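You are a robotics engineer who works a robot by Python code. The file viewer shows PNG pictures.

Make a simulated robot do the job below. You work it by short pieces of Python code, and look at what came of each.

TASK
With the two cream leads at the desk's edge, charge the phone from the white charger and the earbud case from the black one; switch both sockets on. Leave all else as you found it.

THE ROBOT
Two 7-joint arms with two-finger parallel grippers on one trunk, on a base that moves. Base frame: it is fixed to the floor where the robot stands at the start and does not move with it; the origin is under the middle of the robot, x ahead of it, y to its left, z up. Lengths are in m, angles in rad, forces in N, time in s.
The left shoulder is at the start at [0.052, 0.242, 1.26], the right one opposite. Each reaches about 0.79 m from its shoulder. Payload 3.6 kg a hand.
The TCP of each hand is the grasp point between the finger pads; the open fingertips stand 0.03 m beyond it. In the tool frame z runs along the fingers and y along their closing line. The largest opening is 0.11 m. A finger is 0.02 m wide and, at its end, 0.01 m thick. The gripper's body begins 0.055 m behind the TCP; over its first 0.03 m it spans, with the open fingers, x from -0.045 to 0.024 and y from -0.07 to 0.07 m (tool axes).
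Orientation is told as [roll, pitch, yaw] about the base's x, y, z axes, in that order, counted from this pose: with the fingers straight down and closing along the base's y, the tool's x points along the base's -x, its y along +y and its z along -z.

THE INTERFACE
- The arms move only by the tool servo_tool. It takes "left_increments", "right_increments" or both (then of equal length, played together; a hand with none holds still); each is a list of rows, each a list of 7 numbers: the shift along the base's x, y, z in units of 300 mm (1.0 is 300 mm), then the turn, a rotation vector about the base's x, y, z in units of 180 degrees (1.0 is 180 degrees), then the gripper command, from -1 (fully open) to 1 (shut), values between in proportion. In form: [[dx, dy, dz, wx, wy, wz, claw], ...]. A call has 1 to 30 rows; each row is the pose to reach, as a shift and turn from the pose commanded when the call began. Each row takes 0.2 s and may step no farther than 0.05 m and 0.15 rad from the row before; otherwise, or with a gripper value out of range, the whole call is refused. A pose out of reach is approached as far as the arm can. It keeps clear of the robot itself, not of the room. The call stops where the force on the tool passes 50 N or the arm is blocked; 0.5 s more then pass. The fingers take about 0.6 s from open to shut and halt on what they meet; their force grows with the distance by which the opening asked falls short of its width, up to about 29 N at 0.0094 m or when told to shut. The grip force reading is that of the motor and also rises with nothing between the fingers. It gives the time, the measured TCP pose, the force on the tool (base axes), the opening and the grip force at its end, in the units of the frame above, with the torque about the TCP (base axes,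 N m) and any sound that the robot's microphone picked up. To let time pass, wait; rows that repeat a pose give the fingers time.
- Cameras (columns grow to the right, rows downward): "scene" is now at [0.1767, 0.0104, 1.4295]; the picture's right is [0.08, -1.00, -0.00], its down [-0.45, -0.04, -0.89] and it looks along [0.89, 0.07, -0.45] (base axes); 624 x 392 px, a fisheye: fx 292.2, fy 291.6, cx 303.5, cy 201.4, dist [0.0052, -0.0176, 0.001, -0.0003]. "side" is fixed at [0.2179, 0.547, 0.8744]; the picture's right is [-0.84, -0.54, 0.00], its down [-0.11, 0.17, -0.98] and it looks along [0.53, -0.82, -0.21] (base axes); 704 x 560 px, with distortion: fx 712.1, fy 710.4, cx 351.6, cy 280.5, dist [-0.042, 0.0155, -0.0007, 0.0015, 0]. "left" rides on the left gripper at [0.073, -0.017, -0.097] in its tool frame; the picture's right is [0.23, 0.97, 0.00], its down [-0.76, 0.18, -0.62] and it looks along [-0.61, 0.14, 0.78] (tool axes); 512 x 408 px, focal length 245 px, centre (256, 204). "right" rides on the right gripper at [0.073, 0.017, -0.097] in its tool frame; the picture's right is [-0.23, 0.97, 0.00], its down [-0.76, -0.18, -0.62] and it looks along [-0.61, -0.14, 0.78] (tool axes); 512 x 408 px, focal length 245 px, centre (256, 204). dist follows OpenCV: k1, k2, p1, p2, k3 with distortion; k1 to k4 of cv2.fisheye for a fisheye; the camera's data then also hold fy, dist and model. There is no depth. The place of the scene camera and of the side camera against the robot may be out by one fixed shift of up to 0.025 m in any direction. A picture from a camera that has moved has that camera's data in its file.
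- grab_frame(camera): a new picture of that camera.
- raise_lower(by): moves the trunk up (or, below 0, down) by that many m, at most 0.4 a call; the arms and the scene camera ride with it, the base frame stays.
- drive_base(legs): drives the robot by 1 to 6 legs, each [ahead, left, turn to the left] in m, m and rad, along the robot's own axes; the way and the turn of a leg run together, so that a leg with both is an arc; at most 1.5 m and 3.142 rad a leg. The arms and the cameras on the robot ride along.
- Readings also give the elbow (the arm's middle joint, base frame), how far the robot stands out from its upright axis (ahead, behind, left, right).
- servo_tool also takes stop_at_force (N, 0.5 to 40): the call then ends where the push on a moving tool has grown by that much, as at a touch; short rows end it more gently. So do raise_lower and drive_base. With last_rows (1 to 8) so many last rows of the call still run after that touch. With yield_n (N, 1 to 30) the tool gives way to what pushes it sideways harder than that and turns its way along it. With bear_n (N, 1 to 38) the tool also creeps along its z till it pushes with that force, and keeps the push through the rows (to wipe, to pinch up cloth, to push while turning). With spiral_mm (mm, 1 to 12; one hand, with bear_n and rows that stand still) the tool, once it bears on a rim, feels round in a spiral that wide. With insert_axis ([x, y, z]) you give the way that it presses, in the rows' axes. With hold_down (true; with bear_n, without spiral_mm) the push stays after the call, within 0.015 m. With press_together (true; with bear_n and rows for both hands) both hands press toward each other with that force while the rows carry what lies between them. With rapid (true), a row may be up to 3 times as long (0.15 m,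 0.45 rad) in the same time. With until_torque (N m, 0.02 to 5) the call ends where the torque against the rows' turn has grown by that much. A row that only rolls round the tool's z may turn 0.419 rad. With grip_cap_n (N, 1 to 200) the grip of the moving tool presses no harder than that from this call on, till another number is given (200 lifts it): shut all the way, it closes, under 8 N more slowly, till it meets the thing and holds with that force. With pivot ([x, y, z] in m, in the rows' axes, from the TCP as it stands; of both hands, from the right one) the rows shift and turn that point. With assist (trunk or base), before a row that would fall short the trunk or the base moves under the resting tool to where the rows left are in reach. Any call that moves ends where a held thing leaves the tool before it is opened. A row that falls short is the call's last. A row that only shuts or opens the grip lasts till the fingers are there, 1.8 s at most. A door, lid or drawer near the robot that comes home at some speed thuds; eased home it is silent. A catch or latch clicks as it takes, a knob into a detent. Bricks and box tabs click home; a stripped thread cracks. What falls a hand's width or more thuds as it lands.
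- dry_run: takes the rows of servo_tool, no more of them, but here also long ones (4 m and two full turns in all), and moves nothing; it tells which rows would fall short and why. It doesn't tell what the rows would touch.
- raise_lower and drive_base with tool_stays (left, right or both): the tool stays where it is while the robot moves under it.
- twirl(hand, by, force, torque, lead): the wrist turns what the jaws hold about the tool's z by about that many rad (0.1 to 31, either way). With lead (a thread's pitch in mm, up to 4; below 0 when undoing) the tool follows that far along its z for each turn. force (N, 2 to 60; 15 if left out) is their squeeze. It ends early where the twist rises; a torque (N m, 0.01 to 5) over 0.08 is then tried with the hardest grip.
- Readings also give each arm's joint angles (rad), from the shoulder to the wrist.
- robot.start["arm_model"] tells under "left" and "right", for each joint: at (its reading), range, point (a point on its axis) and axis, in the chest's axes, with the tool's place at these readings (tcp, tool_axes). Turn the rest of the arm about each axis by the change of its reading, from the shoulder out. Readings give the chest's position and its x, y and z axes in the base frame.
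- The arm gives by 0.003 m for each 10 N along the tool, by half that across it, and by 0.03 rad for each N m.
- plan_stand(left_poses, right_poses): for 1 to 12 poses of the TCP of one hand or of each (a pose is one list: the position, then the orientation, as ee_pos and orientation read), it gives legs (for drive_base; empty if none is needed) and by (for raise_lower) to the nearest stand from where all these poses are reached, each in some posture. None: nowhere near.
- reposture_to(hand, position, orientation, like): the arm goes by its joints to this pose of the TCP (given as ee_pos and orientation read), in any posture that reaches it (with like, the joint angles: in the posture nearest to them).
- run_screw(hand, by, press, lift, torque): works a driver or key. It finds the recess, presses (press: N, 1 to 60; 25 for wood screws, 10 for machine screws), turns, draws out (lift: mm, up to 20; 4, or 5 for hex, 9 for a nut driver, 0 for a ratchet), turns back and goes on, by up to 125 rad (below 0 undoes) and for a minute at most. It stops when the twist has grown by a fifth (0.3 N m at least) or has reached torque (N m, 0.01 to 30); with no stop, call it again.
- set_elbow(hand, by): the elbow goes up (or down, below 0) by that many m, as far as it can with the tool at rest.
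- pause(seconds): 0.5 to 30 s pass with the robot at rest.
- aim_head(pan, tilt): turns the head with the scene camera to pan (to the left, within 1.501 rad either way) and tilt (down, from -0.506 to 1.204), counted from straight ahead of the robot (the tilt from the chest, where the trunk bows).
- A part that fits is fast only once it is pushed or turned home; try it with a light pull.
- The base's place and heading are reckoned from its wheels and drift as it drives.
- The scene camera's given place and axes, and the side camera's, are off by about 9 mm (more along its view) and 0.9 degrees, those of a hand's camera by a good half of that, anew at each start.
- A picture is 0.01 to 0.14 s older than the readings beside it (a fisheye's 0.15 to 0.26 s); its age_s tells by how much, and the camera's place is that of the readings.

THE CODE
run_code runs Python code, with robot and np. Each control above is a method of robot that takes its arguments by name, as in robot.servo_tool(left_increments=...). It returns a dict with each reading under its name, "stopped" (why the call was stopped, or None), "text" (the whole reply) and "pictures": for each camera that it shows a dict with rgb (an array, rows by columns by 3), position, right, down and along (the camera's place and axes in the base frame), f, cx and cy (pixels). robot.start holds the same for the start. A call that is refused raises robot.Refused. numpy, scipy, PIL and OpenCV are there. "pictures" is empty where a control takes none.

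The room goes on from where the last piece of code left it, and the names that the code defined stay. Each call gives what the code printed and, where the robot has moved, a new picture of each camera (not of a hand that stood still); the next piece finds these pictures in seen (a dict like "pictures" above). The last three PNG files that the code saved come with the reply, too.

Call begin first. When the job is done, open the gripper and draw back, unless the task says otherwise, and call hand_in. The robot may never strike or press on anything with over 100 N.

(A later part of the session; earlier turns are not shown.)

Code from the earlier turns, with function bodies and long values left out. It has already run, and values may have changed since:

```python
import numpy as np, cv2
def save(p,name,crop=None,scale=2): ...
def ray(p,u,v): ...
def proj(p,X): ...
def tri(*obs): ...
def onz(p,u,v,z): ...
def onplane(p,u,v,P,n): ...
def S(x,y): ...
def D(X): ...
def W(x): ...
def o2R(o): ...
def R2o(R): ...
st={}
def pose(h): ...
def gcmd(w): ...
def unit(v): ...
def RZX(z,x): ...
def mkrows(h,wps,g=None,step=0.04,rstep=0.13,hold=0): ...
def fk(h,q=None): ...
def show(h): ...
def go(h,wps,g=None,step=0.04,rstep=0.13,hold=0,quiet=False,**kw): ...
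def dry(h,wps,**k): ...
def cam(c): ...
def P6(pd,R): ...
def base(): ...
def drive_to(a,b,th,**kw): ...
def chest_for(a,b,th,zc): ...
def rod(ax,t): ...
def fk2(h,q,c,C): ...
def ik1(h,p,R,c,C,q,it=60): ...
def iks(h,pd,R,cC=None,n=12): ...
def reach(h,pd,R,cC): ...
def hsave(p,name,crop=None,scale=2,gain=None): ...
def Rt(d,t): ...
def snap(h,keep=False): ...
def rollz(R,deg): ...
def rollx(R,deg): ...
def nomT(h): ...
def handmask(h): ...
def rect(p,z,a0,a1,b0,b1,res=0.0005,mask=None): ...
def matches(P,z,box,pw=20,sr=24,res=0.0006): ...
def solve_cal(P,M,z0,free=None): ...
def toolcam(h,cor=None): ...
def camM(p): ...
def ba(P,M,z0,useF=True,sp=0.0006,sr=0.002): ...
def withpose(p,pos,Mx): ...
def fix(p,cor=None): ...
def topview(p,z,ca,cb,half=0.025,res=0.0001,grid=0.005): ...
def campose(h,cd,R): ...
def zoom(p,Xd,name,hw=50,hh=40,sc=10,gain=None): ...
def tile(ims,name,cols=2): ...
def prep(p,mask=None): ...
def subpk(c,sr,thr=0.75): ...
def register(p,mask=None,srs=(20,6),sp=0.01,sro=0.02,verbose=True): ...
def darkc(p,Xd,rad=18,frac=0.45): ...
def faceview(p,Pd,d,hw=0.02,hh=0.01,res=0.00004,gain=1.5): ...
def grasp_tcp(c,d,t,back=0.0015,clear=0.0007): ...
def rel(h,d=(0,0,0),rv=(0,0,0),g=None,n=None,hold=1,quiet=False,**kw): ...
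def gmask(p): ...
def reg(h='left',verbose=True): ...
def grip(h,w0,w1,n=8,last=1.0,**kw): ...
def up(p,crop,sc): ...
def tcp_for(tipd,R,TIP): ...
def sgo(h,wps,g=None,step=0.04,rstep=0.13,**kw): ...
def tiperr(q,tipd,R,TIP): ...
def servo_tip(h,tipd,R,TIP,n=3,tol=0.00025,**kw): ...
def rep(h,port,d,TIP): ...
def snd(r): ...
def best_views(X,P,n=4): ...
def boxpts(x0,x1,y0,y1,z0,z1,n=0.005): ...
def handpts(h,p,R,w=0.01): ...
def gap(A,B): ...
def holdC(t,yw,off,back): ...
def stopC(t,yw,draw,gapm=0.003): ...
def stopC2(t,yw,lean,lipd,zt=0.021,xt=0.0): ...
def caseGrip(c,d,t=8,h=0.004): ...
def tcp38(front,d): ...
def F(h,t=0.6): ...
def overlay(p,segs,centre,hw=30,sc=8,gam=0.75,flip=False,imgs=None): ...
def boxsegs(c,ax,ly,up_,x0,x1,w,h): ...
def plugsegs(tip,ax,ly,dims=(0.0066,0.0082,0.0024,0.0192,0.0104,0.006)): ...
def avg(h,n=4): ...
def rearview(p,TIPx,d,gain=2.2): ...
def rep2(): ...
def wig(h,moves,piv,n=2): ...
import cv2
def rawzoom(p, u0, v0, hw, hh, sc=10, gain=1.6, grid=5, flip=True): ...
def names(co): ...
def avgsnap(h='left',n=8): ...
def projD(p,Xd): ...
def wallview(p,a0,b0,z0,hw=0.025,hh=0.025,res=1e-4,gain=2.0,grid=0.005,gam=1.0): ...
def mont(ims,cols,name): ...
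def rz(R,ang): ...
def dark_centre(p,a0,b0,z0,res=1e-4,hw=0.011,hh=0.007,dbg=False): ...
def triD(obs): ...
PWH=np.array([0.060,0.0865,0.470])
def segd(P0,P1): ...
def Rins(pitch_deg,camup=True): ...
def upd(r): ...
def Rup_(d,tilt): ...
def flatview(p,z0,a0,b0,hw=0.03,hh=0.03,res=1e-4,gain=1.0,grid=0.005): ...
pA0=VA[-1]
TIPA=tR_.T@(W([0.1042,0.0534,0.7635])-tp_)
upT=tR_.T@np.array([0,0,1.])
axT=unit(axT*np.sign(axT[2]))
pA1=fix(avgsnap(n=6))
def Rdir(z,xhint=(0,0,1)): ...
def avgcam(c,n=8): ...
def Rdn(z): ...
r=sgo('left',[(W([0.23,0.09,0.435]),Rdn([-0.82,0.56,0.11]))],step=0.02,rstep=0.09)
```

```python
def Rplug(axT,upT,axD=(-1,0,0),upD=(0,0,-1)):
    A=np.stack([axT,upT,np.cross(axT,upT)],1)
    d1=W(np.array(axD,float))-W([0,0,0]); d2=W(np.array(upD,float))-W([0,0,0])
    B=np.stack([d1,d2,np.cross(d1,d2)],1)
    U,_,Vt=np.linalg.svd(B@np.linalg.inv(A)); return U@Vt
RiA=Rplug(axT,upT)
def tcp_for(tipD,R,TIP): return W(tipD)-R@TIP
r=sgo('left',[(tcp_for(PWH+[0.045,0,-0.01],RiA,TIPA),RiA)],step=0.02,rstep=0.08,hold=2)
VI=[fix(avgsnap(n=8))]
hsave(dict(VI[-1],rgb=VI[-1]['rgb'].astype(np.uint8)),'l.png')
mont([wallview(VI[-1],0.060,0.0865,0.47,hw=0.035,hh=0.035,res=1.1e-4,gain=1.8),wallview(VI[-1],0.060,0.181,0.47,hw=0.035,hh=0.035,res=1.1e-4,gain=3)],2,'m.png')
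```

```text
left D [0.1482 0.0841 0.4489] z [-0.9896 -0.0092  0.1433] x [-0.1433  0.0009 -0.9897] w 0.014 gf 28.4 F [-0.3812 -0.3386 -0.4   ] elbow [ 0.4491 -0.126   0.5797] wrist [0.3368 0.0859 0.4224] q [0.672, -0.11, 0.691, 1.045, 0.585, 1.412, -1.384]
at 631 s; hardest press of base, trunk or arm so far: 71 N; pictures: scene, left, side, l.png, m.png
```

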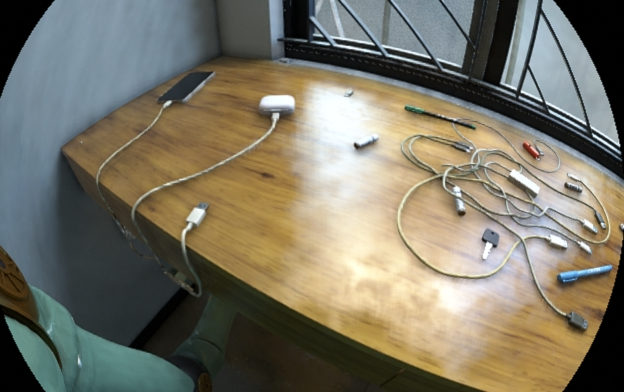

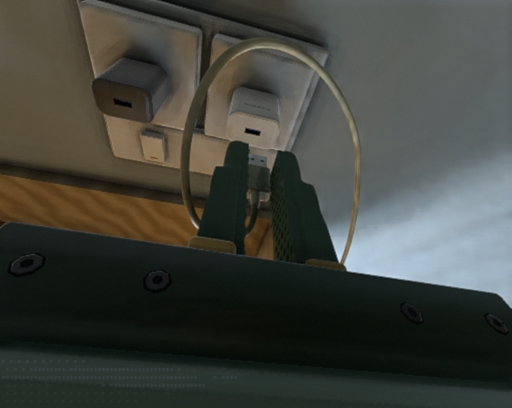

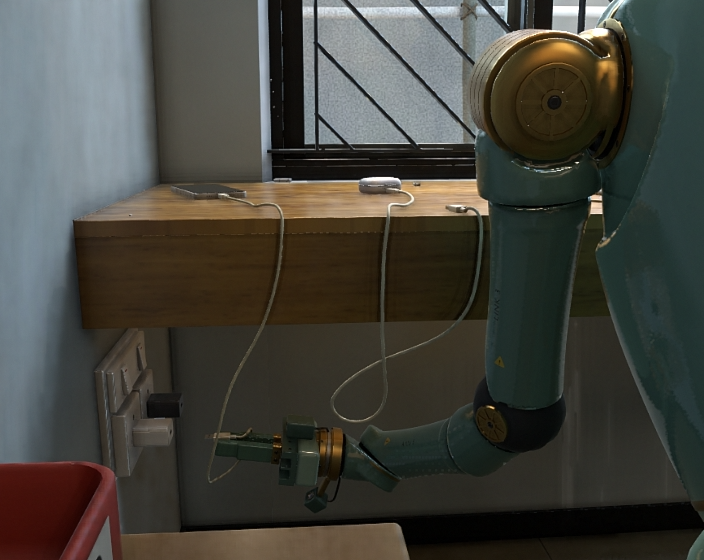

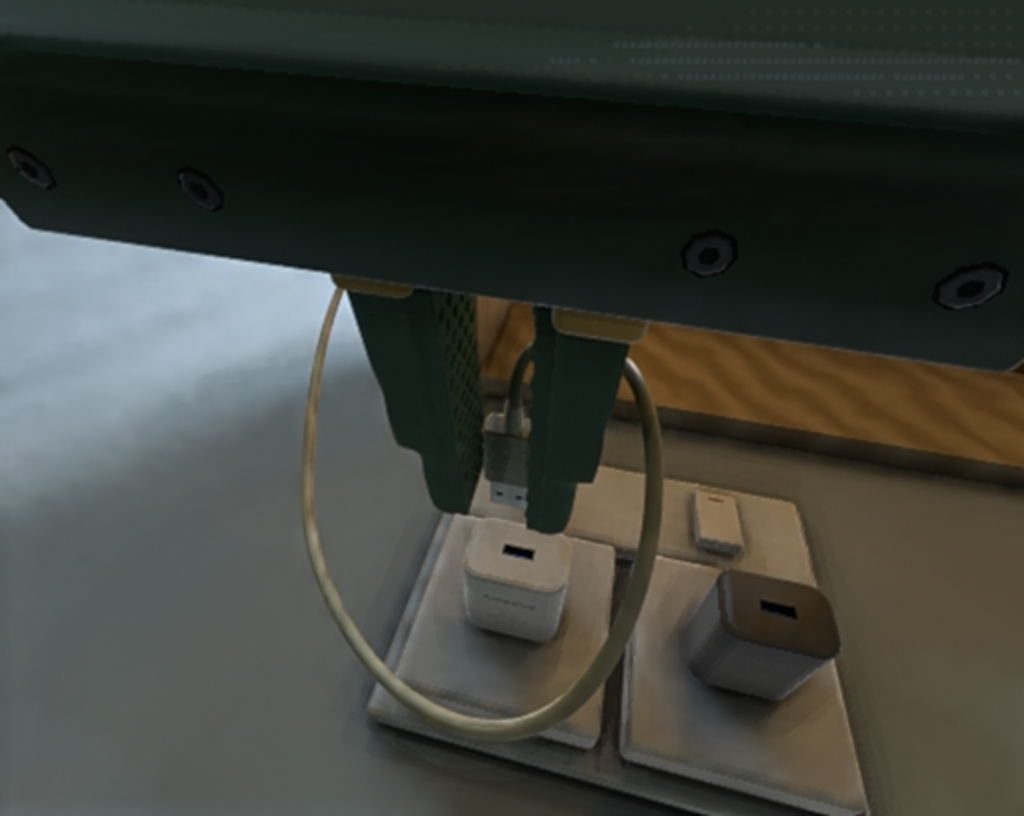

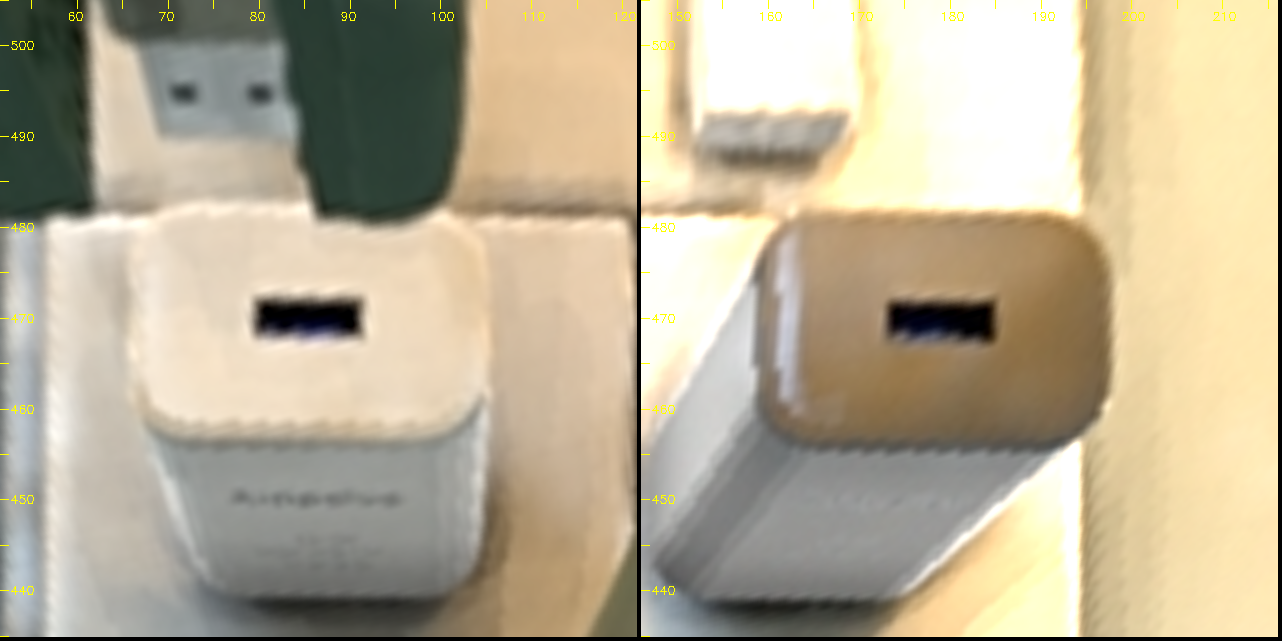

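```python
PW1=np.array([0.060,0.0853,0.4702])
def tipD(p=None,TIP=None):
    if p is None: tp_,tR_=pose('left')
    else: tp_,tR_=np.array(p['tp']),np.array(p['tR'])
    return D(tp_+tR_@TIP)
def move_tip(target,TIP,n=4,hold=2,**kw):
    d_=np.array(target)-tipD(None,TIP); return rel('left',d=tuple(d_),n=n,hold=hold,**kw)
def plugpts(TIP,ax,up_):
    sd=np.cross(ax,up_); segs=[]
    def box(x0,x1,hw,hh):
        c=[[TIP-ax*x_+sd*sw*hw+up_*sh*hh for sw,sh in ((-1,-1),(1,-1),(1,1),(-1,1))] for x_ in (x0,x1)]
        for k in range(4):
            segs.append((c[0][k],c[0][(k+1)%4])); segs.append((c[1][k],c[1][(k+1)%4])); segs.append((c[0][k],c[1][k]))
    box(0,0.012,0.006,0.00225); box(0.012,0.0325,0.007,0.0035)
    return segs
def plugover(p,TIP,ax,up_,sc_=14,gain=2.0):
    u0,v0,hw,hh=258,168,24,38
    im=rawzoom(p,u0,v0,hw,hh,sc=sc_,gain=gain,flip=False); im2=im.copy()
    tp_,tR_=np.array(p['tp']),np.array(p['tR'])
    for A_,B_ in plugpts(TIP,ax,up_):
        pts=[(proj(p,tp_+tR_@X_)-[u0-hw,v0-hh]+0.5)*sc_ for X_ in (A_,B_)]
        cv2.line(im2,tuple(int(v_) for v_ in pts[0]),tuple(int(v_) for v_ in pts[1]),(255,0,0),1)
    return [im,im2]
r=move_tip(PW1+[0.011,0,0.0058],TIPA,n=6)
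VI.append(fix(avgsnap(n=8))); print(tipD(VI[-1],TIPA))
mont(plugover(VI[-1],TIPA,axT,upT),2,'l.png')
mont([wallview(VI[-1],0.060,0.0865,0.47,hw=0.025,hh=0.025,res=0.8e-4,gain=1.8),wallview(VI[-1],0.060,0.181,0.47,hw=0.025,hh=0.025,res=0.8e-4,gain=3)],2,'m.png')
```

```text
left D [0.1149 0.0845 0.4654] z [-0.9897 -0.0022  0.1433] x [-0.1433  0.0019 -0.9897] w 0.014 gf 27.5 F [-0.8386  0.383  -0.6   ] elbow [ 0.4359 -0.1304  0.5789] wrist [0.3033 0.0877 0.4389] q [0.674, -0.065, 0.719, 1.091, 0.649, 1.318, -1.395]
[0.0707 0.0846 0.4769]
at 633 s; hardest press of base, trunk or arm so far: 71 N; pictures: scene, left, side, l.png, m.png
```

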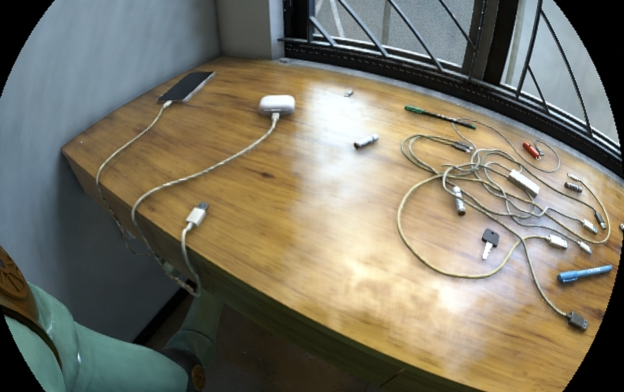

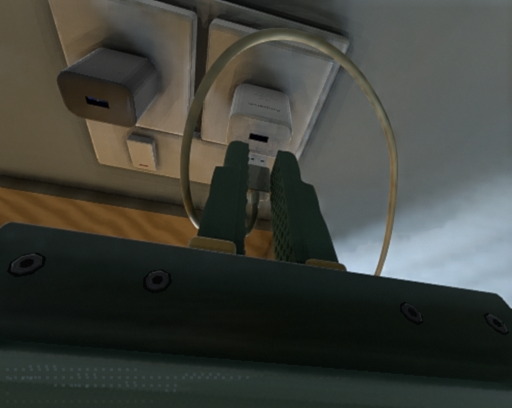

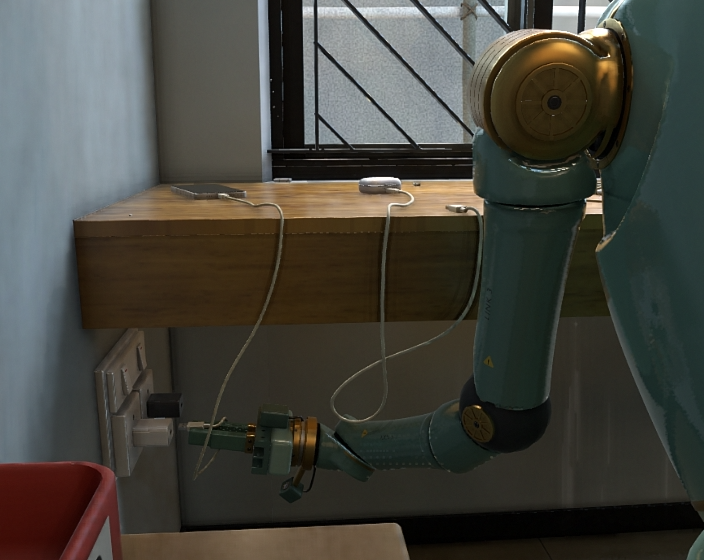

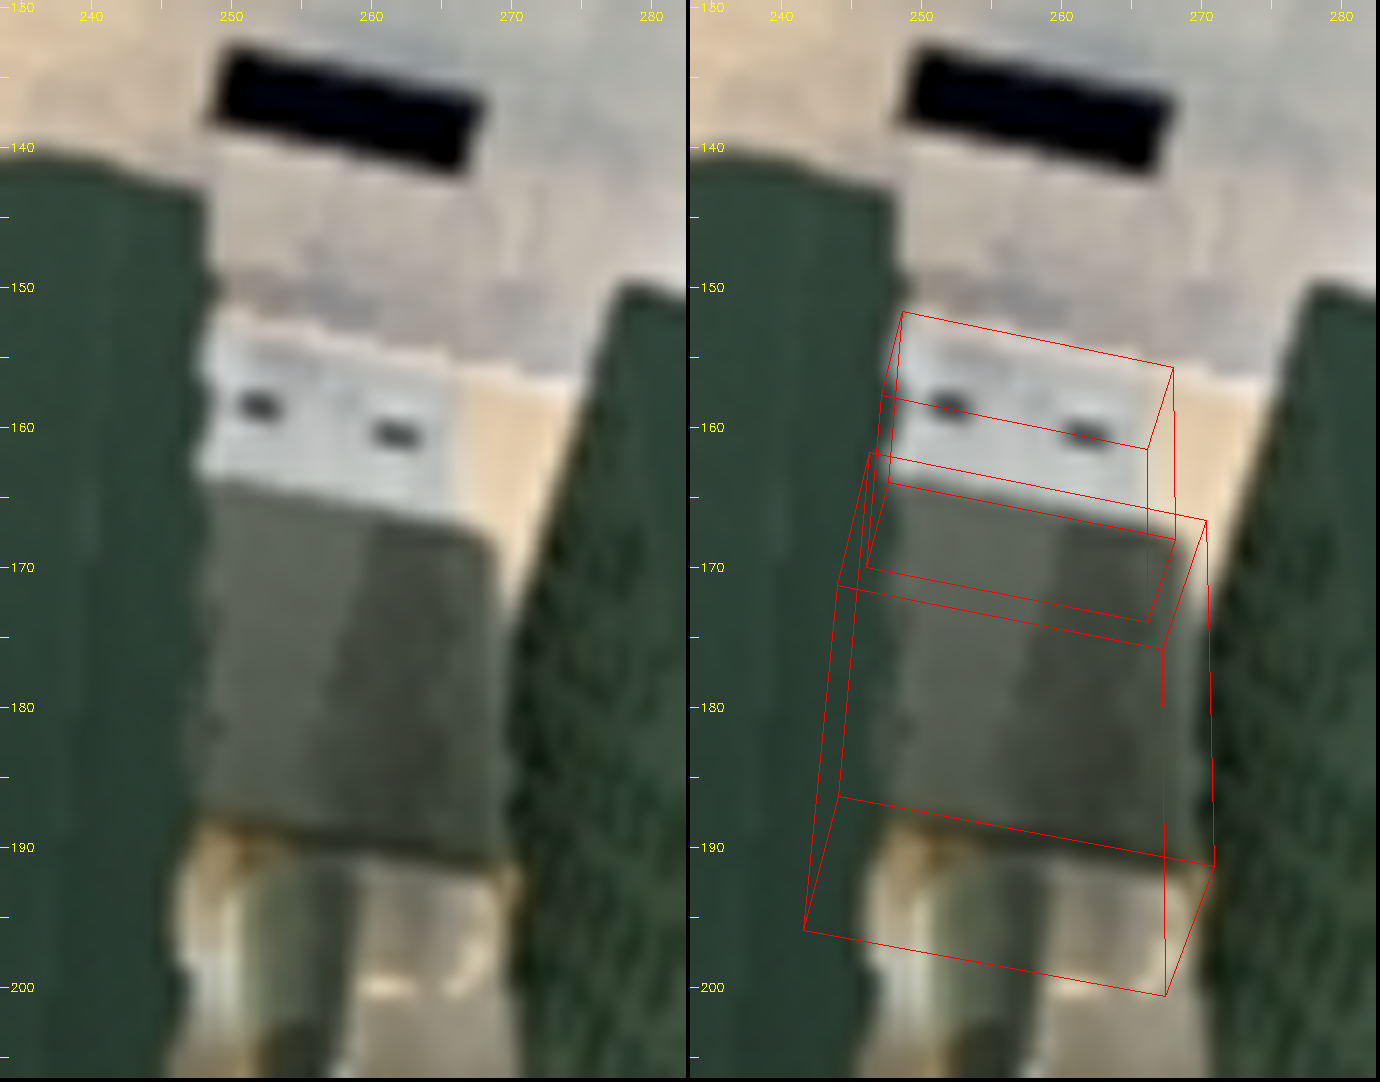

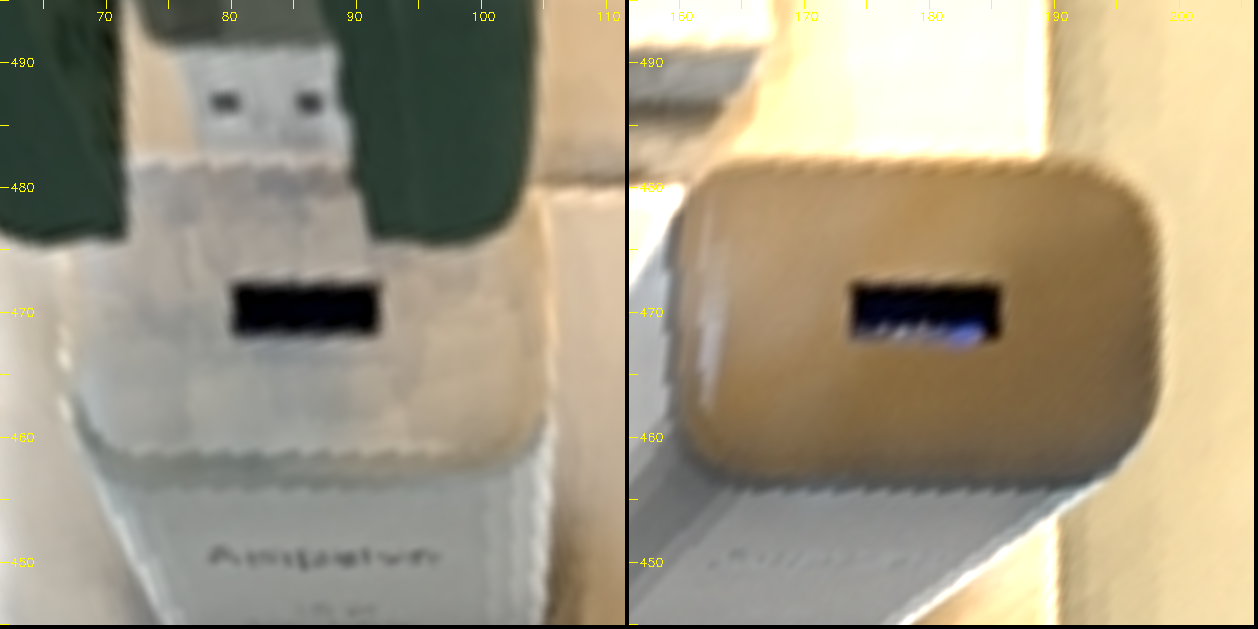

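```python
def holes_mid(p,guess=((252,158.6),(261.8,160.6))):
    g_=p['rgb'].astype(float).mean(2); out=[]
    for (u_,v_) in guess:
        u0,v0=int(round(u_)),int(round(v_)); sub=g_[v0-2:v0+3,u0-3:u0+4]; w_=np.clip(np.percentile(sub,60)-sub,0,None); w_=np.clip(w_-0.2*w_.max(),0,None)
        vv,uu=np.mgrid[v0-2:v0+3,u0-3:u0+4]; out.append(((w_*uu).sum()/w_.sum(),(w_*vv).sum()/w_.sum()))
    return np.array(out)
def holes_tool(p,TIP,up_,**k):
    hs=holes_mid(p,**k); tp_,tR_=np.array(p['tp']),np.array(p['tR']); res=[]
    for u_,v_ in hs:
        X=onplane(p,u_,v_,tp_+tR_@(TIP+0.00225*up_),tR_@up_); res.append(tR_.T@(X-tp_))
    return hs,np.array(res)
for p_ in (pA0,pA1,VI[0],VI[1]):
    hs,ht=holes_tool(p_,TIPA,upT); print(np.round(hs.ravel(),2),np.round(ht.mean(0)*1000,2),np.round((ht[1]-ht[0])*1000,2))
TIPA[1]=ht.mean(0)[1]
f0=F('left')
r=rel('left',d=(-0.007,0.0007,0),n=2,hold=1)
r=rel('left',d=(-0.009,0,0),n=18,hold=0,stop_at_force=2.0); print(r['stopped'])
print(F('left')-f0)
VI.append(fix(avgsnap(n=8))); tD=tipD(VI[-1],TIPA); print(tD)
mont([wallview(VI[-1],tD[0],0.0865,0.47,hw=0.02,hh=0.02,res=0.5e-4,gain=1.8,grid=0.001*5)],1,'m.png')
print(dark_centre(VI[-1],tD[0],0.086,0.470,hh=0.004,hw=0.007))
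```

```text
[251.83 158.53 262.01 160.5 ] [-3.56  0.1  39.66] [0.02 6.16 0.1 ]
[251.84 158.36 262.16 160.4 ] [-3.58 -0.53 39.48] [0.01 6.2  0.06]
[251.9  158.56 261.76 160.62] [-3.73  0.15 38.45] [-0.01  5.92 -0.05]
[251.89 158.53 261.8  160.57] [-3.66 -1.02 38.95] [-0.    5.96 -0.02]
left D [0.109  0.086  0.4645] z [-0.9898 -0.0042  0.1423] x [-0.1423  0.0016 -0.9898] w 0.014 gf 27.9 F [-0.9592  0.2235 -0.2   ] elbow [ 0.4306 -0.1286  0.5815] wrist [0.2962 0.0874 0.4376] q [0.679, -0.047, 0.723, 1.07, 0.654, 1.312, -1.384]
STOPPED stopped in row 11 (left hand): the force on the tool changed by as much as was asked; the commanded pose now lies on the row's line, as far along as the tool got
left D [0.1027 0.0864 0.4643] z [-0.9895 -0.0042  0.1443] x [-0.1443  0.0017 -0.9895] w 0.014 gf 28.1 F [ 0.4964 -1.0018  0.4   ] elbow [ 0.4288 -0.1223  0.5799] wrist [0.2927 0.0894 0.438 ] q [0.686, -0.037, 0.724, 1.058, 0.658, 1.311, -1.381]
stopped in row 11 (left hand): the force on the tool changed by as much as was asked; the commanded pose now lies on the row's line, as far along as the tool got
[-0.8227 -0.757   2.2   ]
[0.0586 0.0872 0.4758]
[0.0586 0.0856 0.4711]
at 638 s; hardest press of base, trunk or arm so far: 71 N; pictures: scene, left, side, m.png
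```

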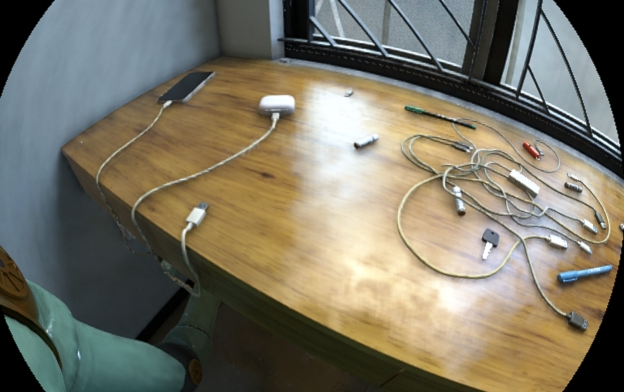

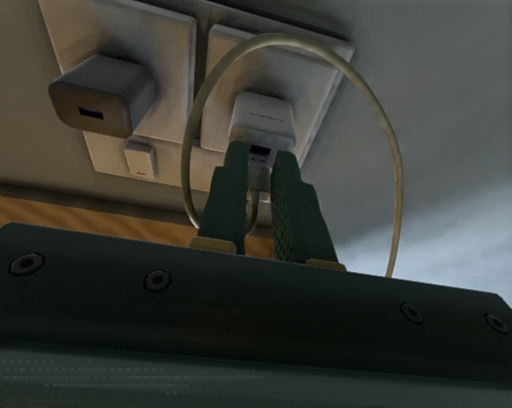

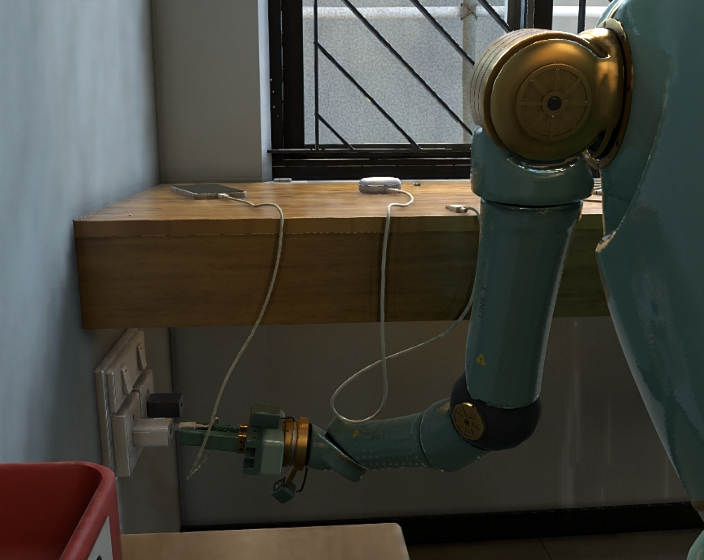

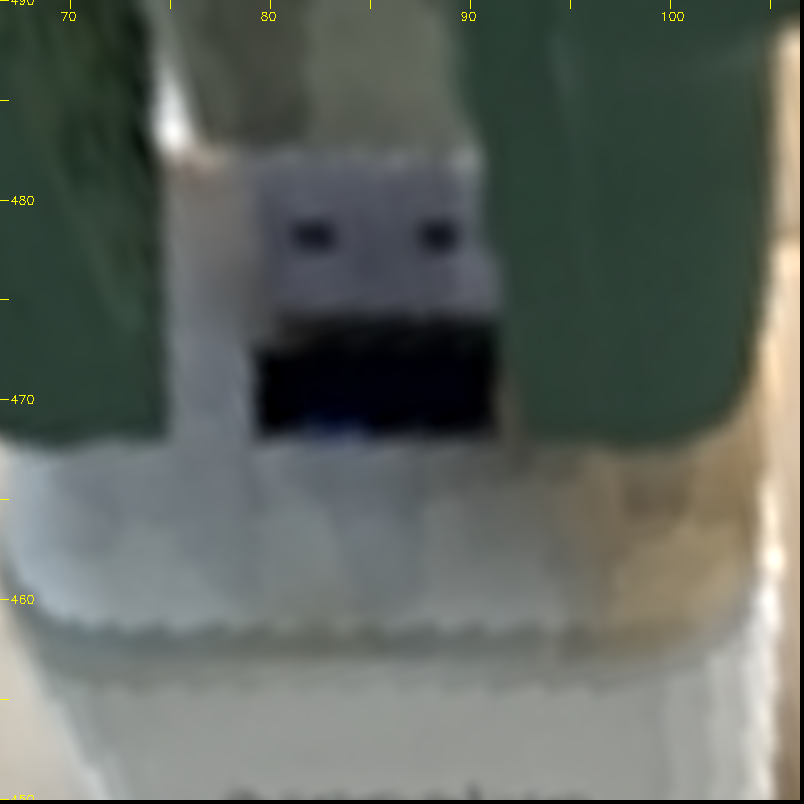

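```python
def Fm(t=1.5):
    r_=robot.pause(seconds=t); upd(r_); f_=np.array(r_['left_mean force']); return D(f_+W([0,0,0])) if False else (D(f_)-D(np.zeros(3)))
print(Fm(),Fm())
for i in range(2):
    r=rel('left',d=(-0.0006,0,0),n=1,hold=2,quiet=True); print(Fm(), tipD(None,TIPA))
VI.append(fix(avgsnap(n=8))); tD=tipD(VI[-1],TIPA); print(tD)
print(toolcam('left'))
mont([rawzoom(VI[-2],258,155,24,24,sc=14,gain=2.5,flip=True),rawzoom(VI[-1],258,155,24,24,sc=14,gain=2.5,flip=True)],2,'m.png')
```

```text
[0.2532 0.3351 0.01  ] [0.0784 0.1037 0.2   ]
[ 2.0147  0.1947 -0.5   ] [0.0586 0.0872 0.4762]
[ 2.2427  0.1979 -0.27  ] [0.0585 0.0871 0.4763]
[0.0585 0.0871 0.4763]
{'position': array([ 0.0632, -0.0164, -0.0892]), 'right': array([ 0.223 ,  0.9748, -0.002 ]), 'down': array([-0.7641,  0.1735, -0.6213]), 'along': array([-0.6053,  0.1401,  0.7836]), 'f': 245.1, 'cx': 256.0, 'cy': 204.0}
at 645 s; hardest press of base, trunk or arm so far: 71 N; pictures: scene, side, m.png
```

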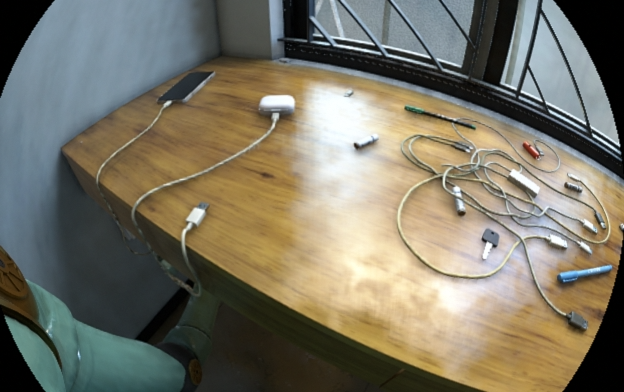

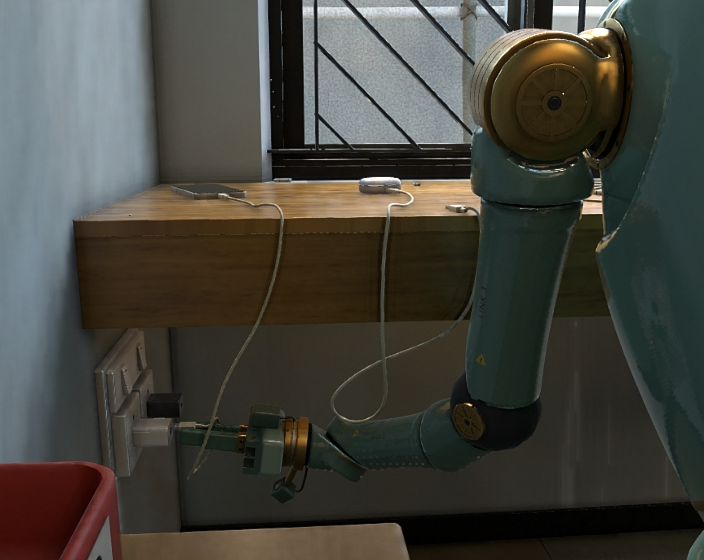

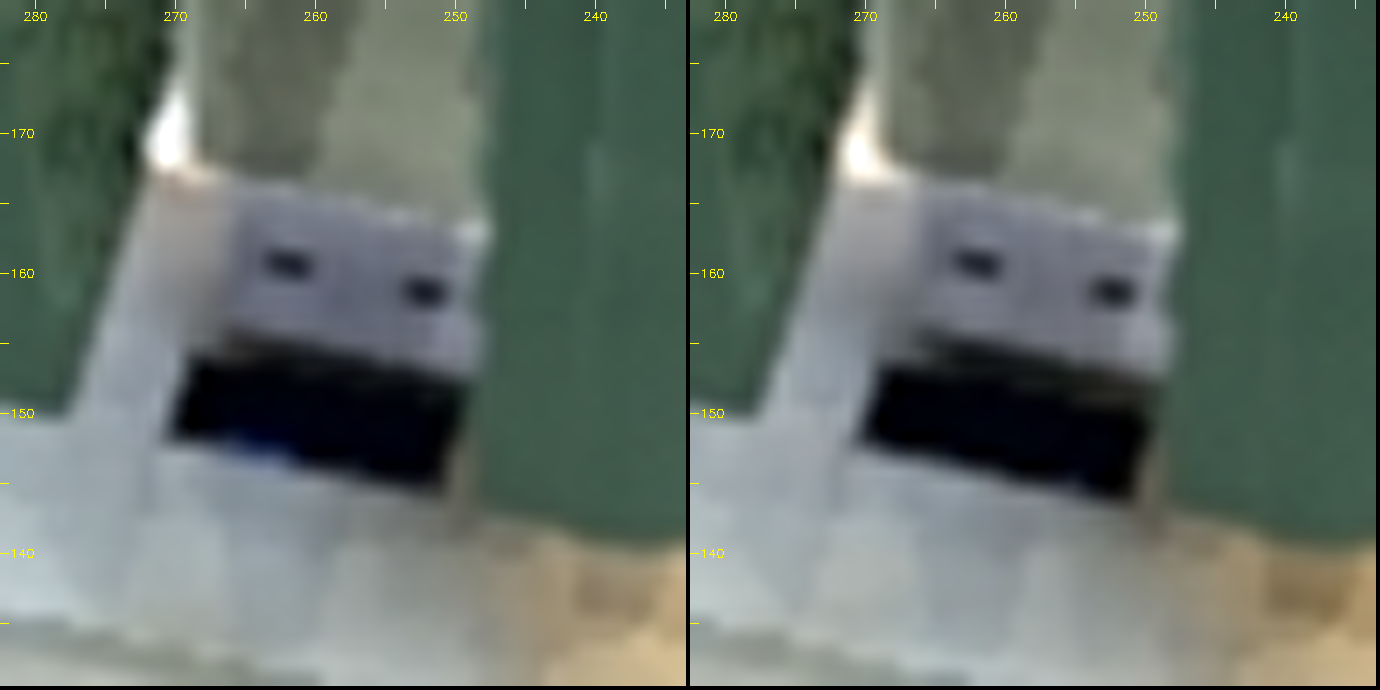

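```python
TC=toolcam('left')
def hp(p):
    q=dict(p); tp_,tR_=np.array(p['tp']),np.array(p['tR'])
    q['position']=tp_+tR_@TC['position']
    for k_ in ('right','down','along'): q[k_]=tR_@TC[k_]
    q['f']=TC['f']; return q
def hsnap(n=8): return hp(avgsnap('left',n))
pc=hp(VI[-1])
hs,ht=holes_tool(pc,TIPA,upT); print(hs,ht.mean(0)*1000)
# tip's visible edge
tp_,tR_=np.array(pc['tp']),np.array(pc['tR'])
Xe=tR_.T@(onplane(pc,257.6,153.8,tp_+tR_@(TIPA+0.00225*upT),tR_@upT)-tp_); print('edge',Xe*1000,'model',(TIPA+0.00225*upT)*1000)
TIPA=Xe-0.00225*upT; TIPA[1]=ht.mean(0)[1]
tD=tipD(pc,TIPA); print('tip',tD)
def port_from_edge(p,u,v,a0):
    X=D(onplane(p,u,v,W([a0,0,0]),W([1,0,0])-W([0,0,0]))); return X+[0,0,0.00225]
PW2=port_from_edge(pc,260.65,145.7,tD[0]); print('port',PW2,PW2-tD)
AF=tD[0]
r=rel('left',d=(0.003,0,0),n=2,hold=1,quiet=True)
r=rel('left',d=(0,PW2[1]-tD[1],PW2[2]-tD[2]),n=4,hold=3,quiet=True)
def alignview(p,TIP,a0,PW,name='m.png'):
    tD=tipD(p,TIP); im=wallview(p,a0,PW[1],PW[2],hw=0.022,hh=0.016,res=0.4e-4,gain=2.2)
    def px(b_,z_): return (int((b_-PW[1]+0.022)/0.4e-4),int((PW[2]+0.016-z_)/0.4e-4))
    im2=im.copy(); cv2.rectangle(im2,px(tD[1]-0.006,tD[2]+0.00225),px(tD[1]+0.006,tD[2]-0.00225),(255,0,0),1)
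    mont([im2],1,name); print('tip',np.round(tD*1000,2),'gap',round((tD[0]-a0)*1000,2))
pc=hsnap(); alignview(pc,TIPA,AF,PW2)
```

```text
[[252.348  158.5651]
 [261.9344 160.6036]] [-3.6505  0.155  39.0039]
edge [-2.8336  0.2835 44.8091] model [-2.8048 -1.0194 45.0162]
tip [0.0588 0.0859 0.4763]
port [0.0588 0.0854 0.4704] [-0.     -0.0006 -0.006 ]
tip [ 63.59  84.91 470.03] gap 4.83
at 648 s; hardest press of base, trunk or arm so far: 71 N; pictures: scene, left, side, m.png
```

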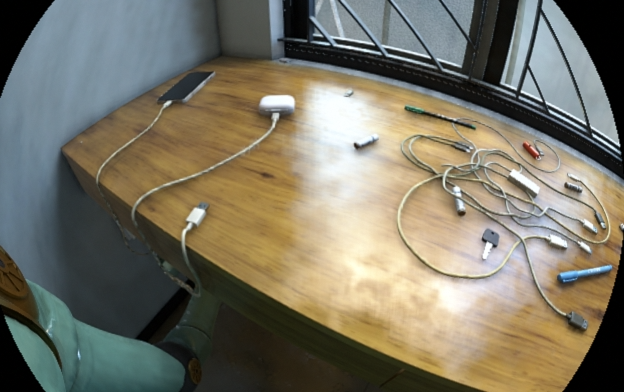

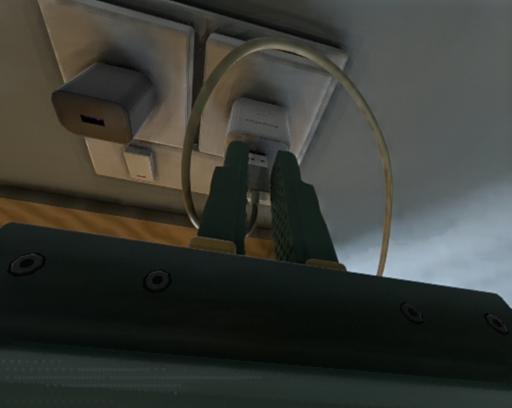

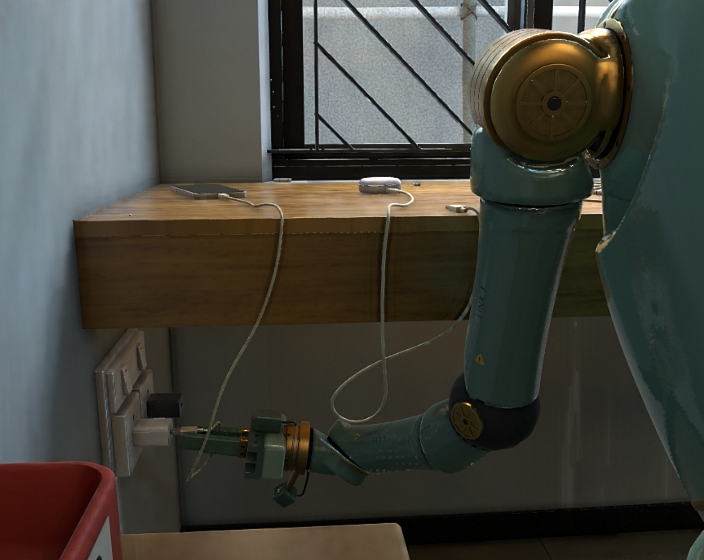

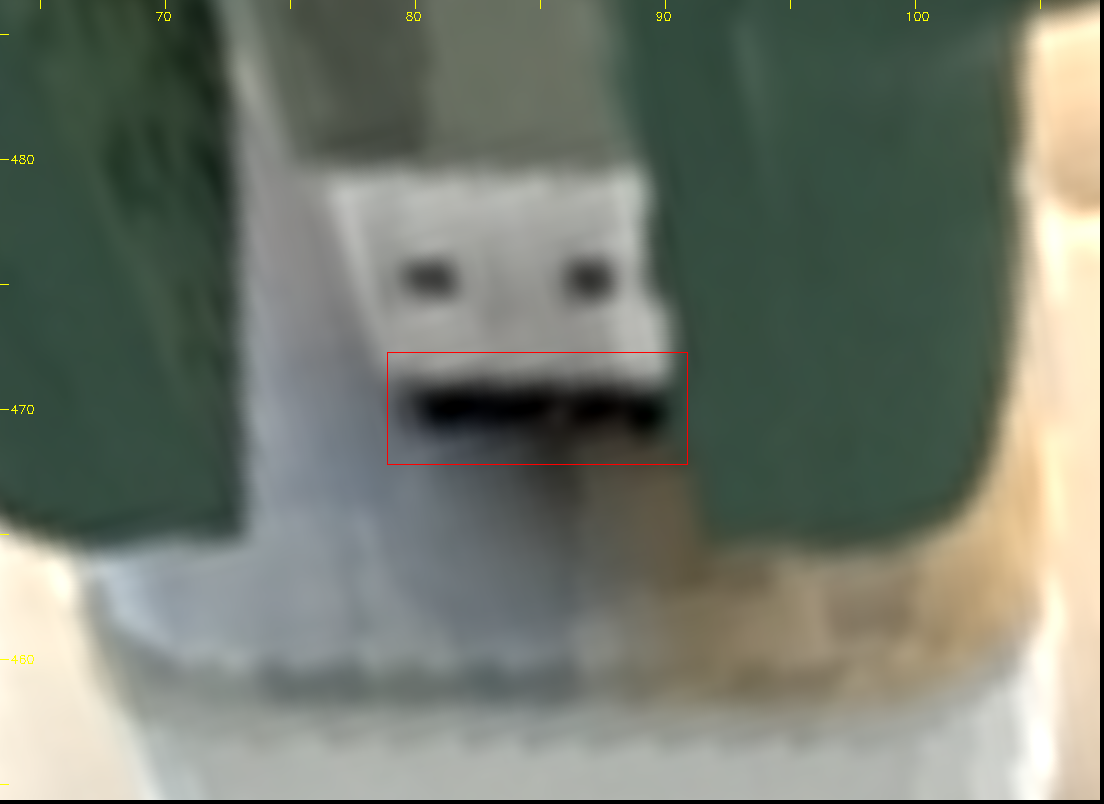

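```python
r=rel('left',d=(-0.007,0.0005,-0.0002),n=14,hold=0,stop_at_force=3.0,quiet=True); print(r['stopped'],r.get('heard'))
print(Fm())
pc=hsnap(); alignview(pc,TIPA,tipD(pc,TIPA)[0],PW2); print('depth by reading',(AF-tipD(pc,TIPA)[0])*1000)
```

```text
STOPPED stopped in row 9 (left hand): the force on the tool changed by as much as was asked; the commanded pose now lies on the row's line, as far along as the tool got
stopped in row 9 (left hand): the force on the tool changed by as much as was asked; the commanded pose now lies on the row's line, as far along as the tool got None
[ 0.9074 -0.1593 -0.12  ]
tip [ 59.05  85.71 469.83] gap 0.0
depth by reading -0.29618683805440055
at 651 s; hardest press of base, trunk or arm so far: 71 N; pictures: scene, side, m.png
```

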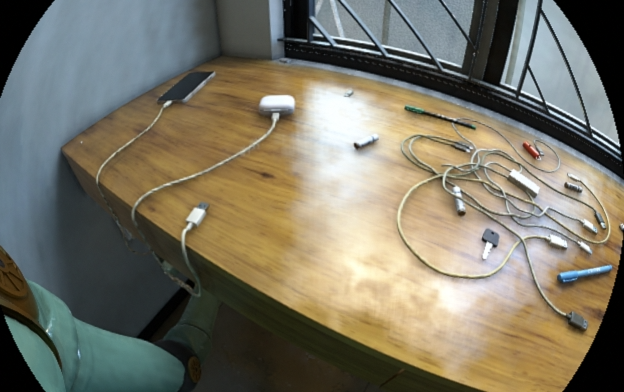

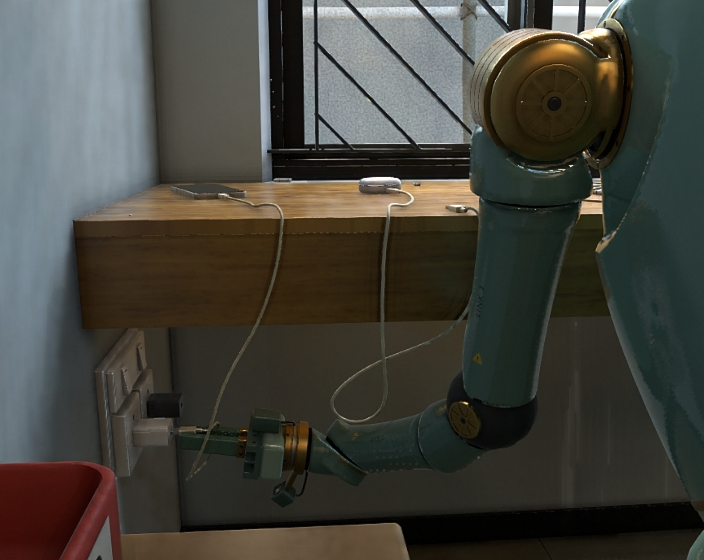

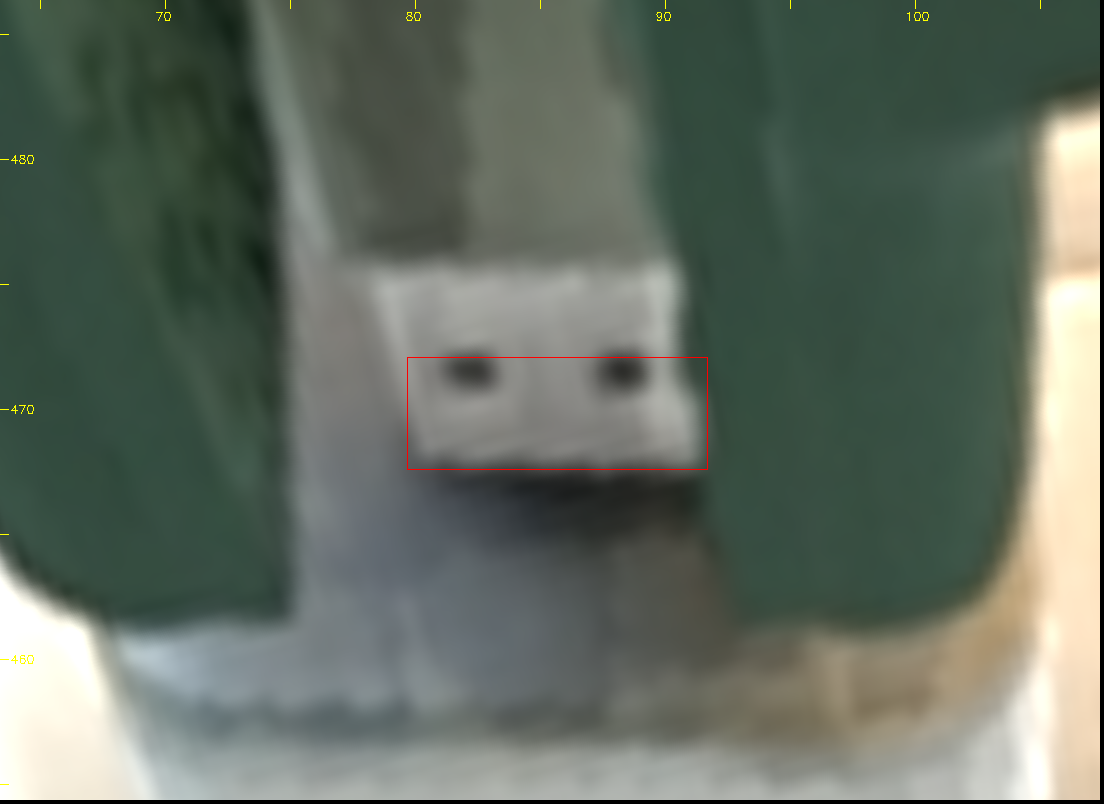

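```python
def step_in(d,t=1.0):
    r_=rel('left',d=d,n=1,hold=2,quiet=True); h_=r_.get('heard')
    r2=robot.pause(seconds=t); upd(r2); f_=D(np.array(r2['left_mean force']))-D(np.zeros(3)); tq=D(np.array(r2['left_wrist_torque']))-D(np.zeros(3))
    return f_,tq,h_ or r2.get('heard')
for i in range(6):
    f_,tq,h_=step_in((-0.0008,0,0))
    print(i,'F',np.round(f_,1),'T',np.round(tq,2),'tip',np.round(tipD(None,TIPA)*1000,1),h_)
    if f_[0]>9: break
pc=hsnap(); alignview(pc,TIPA,AF,PW2)
```

```text
0 F [ 2.5  0.4 -0.7] T [-0.01 -0.   -0.01] tip [ 59.   85.6 470.1] None
1 F [ 5.3 -0.4 -0.4] T [-0.03  0.08  0.01] tip [ 58.9  85.8 470.4] None
2 F [ 5.7 -0.3 -0.3] T [-0.01  0.07  0.01] tip [ 59.1  87.3 470.2] None
3 F [ 8.6 -0.4 -0. ] T [-0.02  0.11  0.02] tip [ 59.8  86.7 470.6] None
4 F [9.2 0.4 0.5] T [-0.02  0.16 -0.01] tip [ 59.5  87.1 468.6] None
tip [ 59.53  87.08 468.56] gap 0.78
at 660 s; hardest press of base, trunk or arm so far: 71 N; pictures: scene, side, m.png
```

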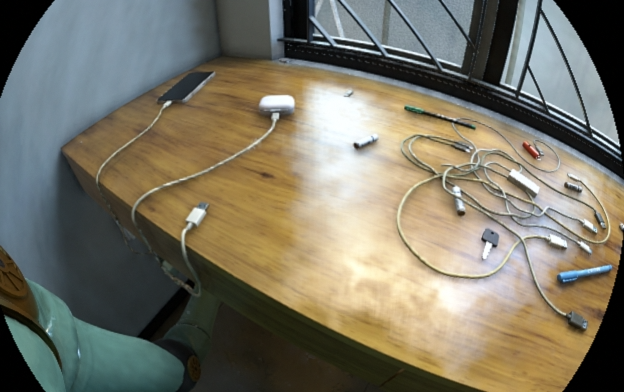

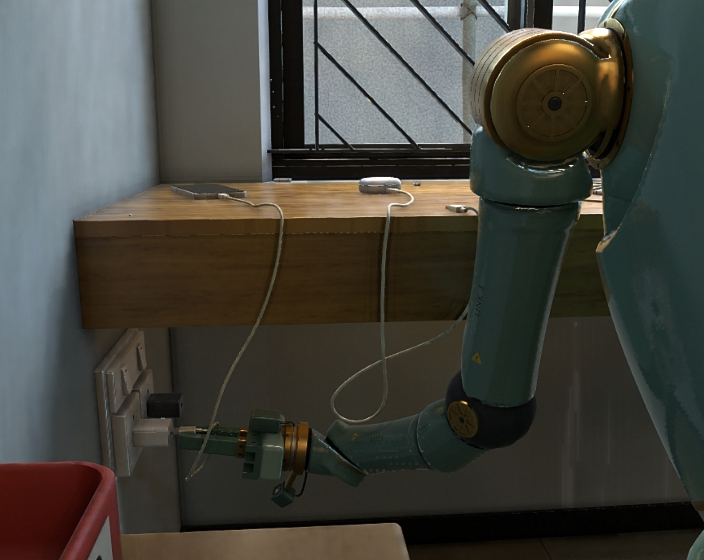

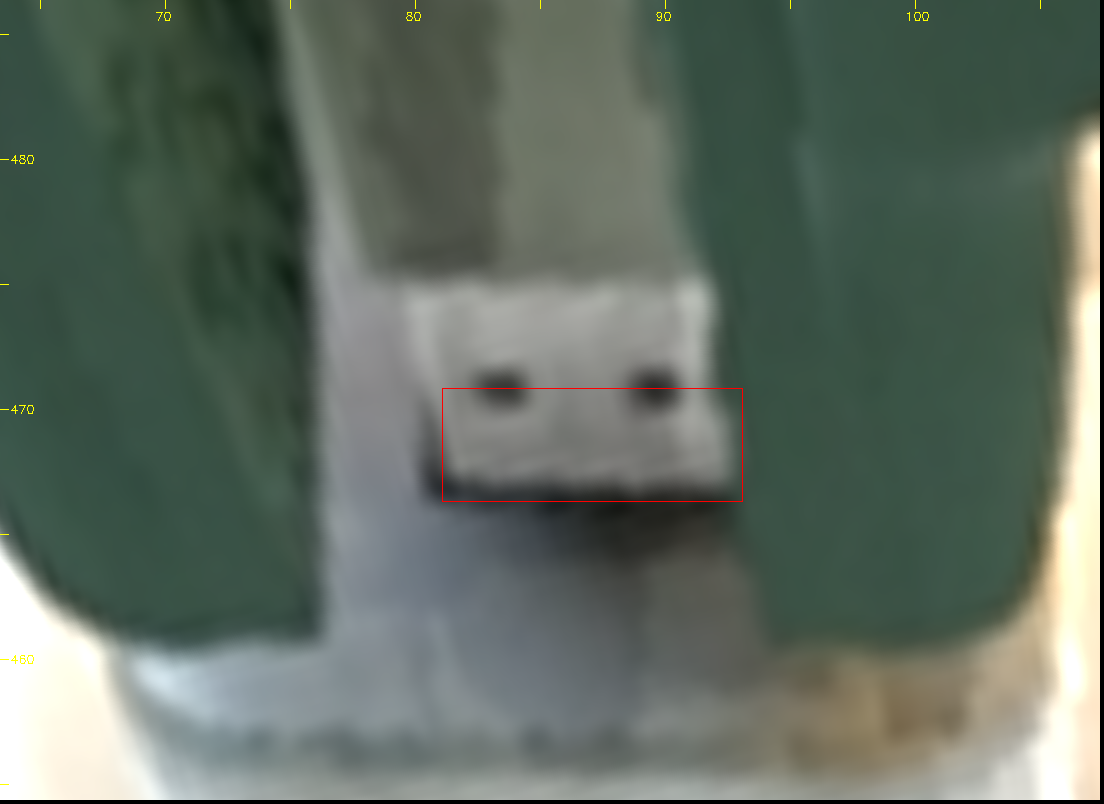

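```python
f_,tq,h_=step_in((0.002,0,0)); print('F',np.round(f_,1),'tip',np.round(tipD(None,TIPA)*1000,1),h_)
f_,tq,h_=step_in((0,-0.0009,-0.0005)); print('F',np.round(f_,1),'tip',np.round(tipD(None,TIPA)*1000,1),h_)
pc=hsnap(); alignview(pc,TIPA,tipD(pc,TIPA)[0],PW2)
```

```text
F [ 6.3  1.1 -0.1] tip [ 60.6  85.9 470.7] None
F [6.1 1.3 0. ] tip [ 60.4  85.7 469.6] None
tip [ 60.4   85.74 469.61] gap 0.0
at 663 s; hardest press of base, trunk or arm so far: 71 N; pictures: scene, side, m.png
```

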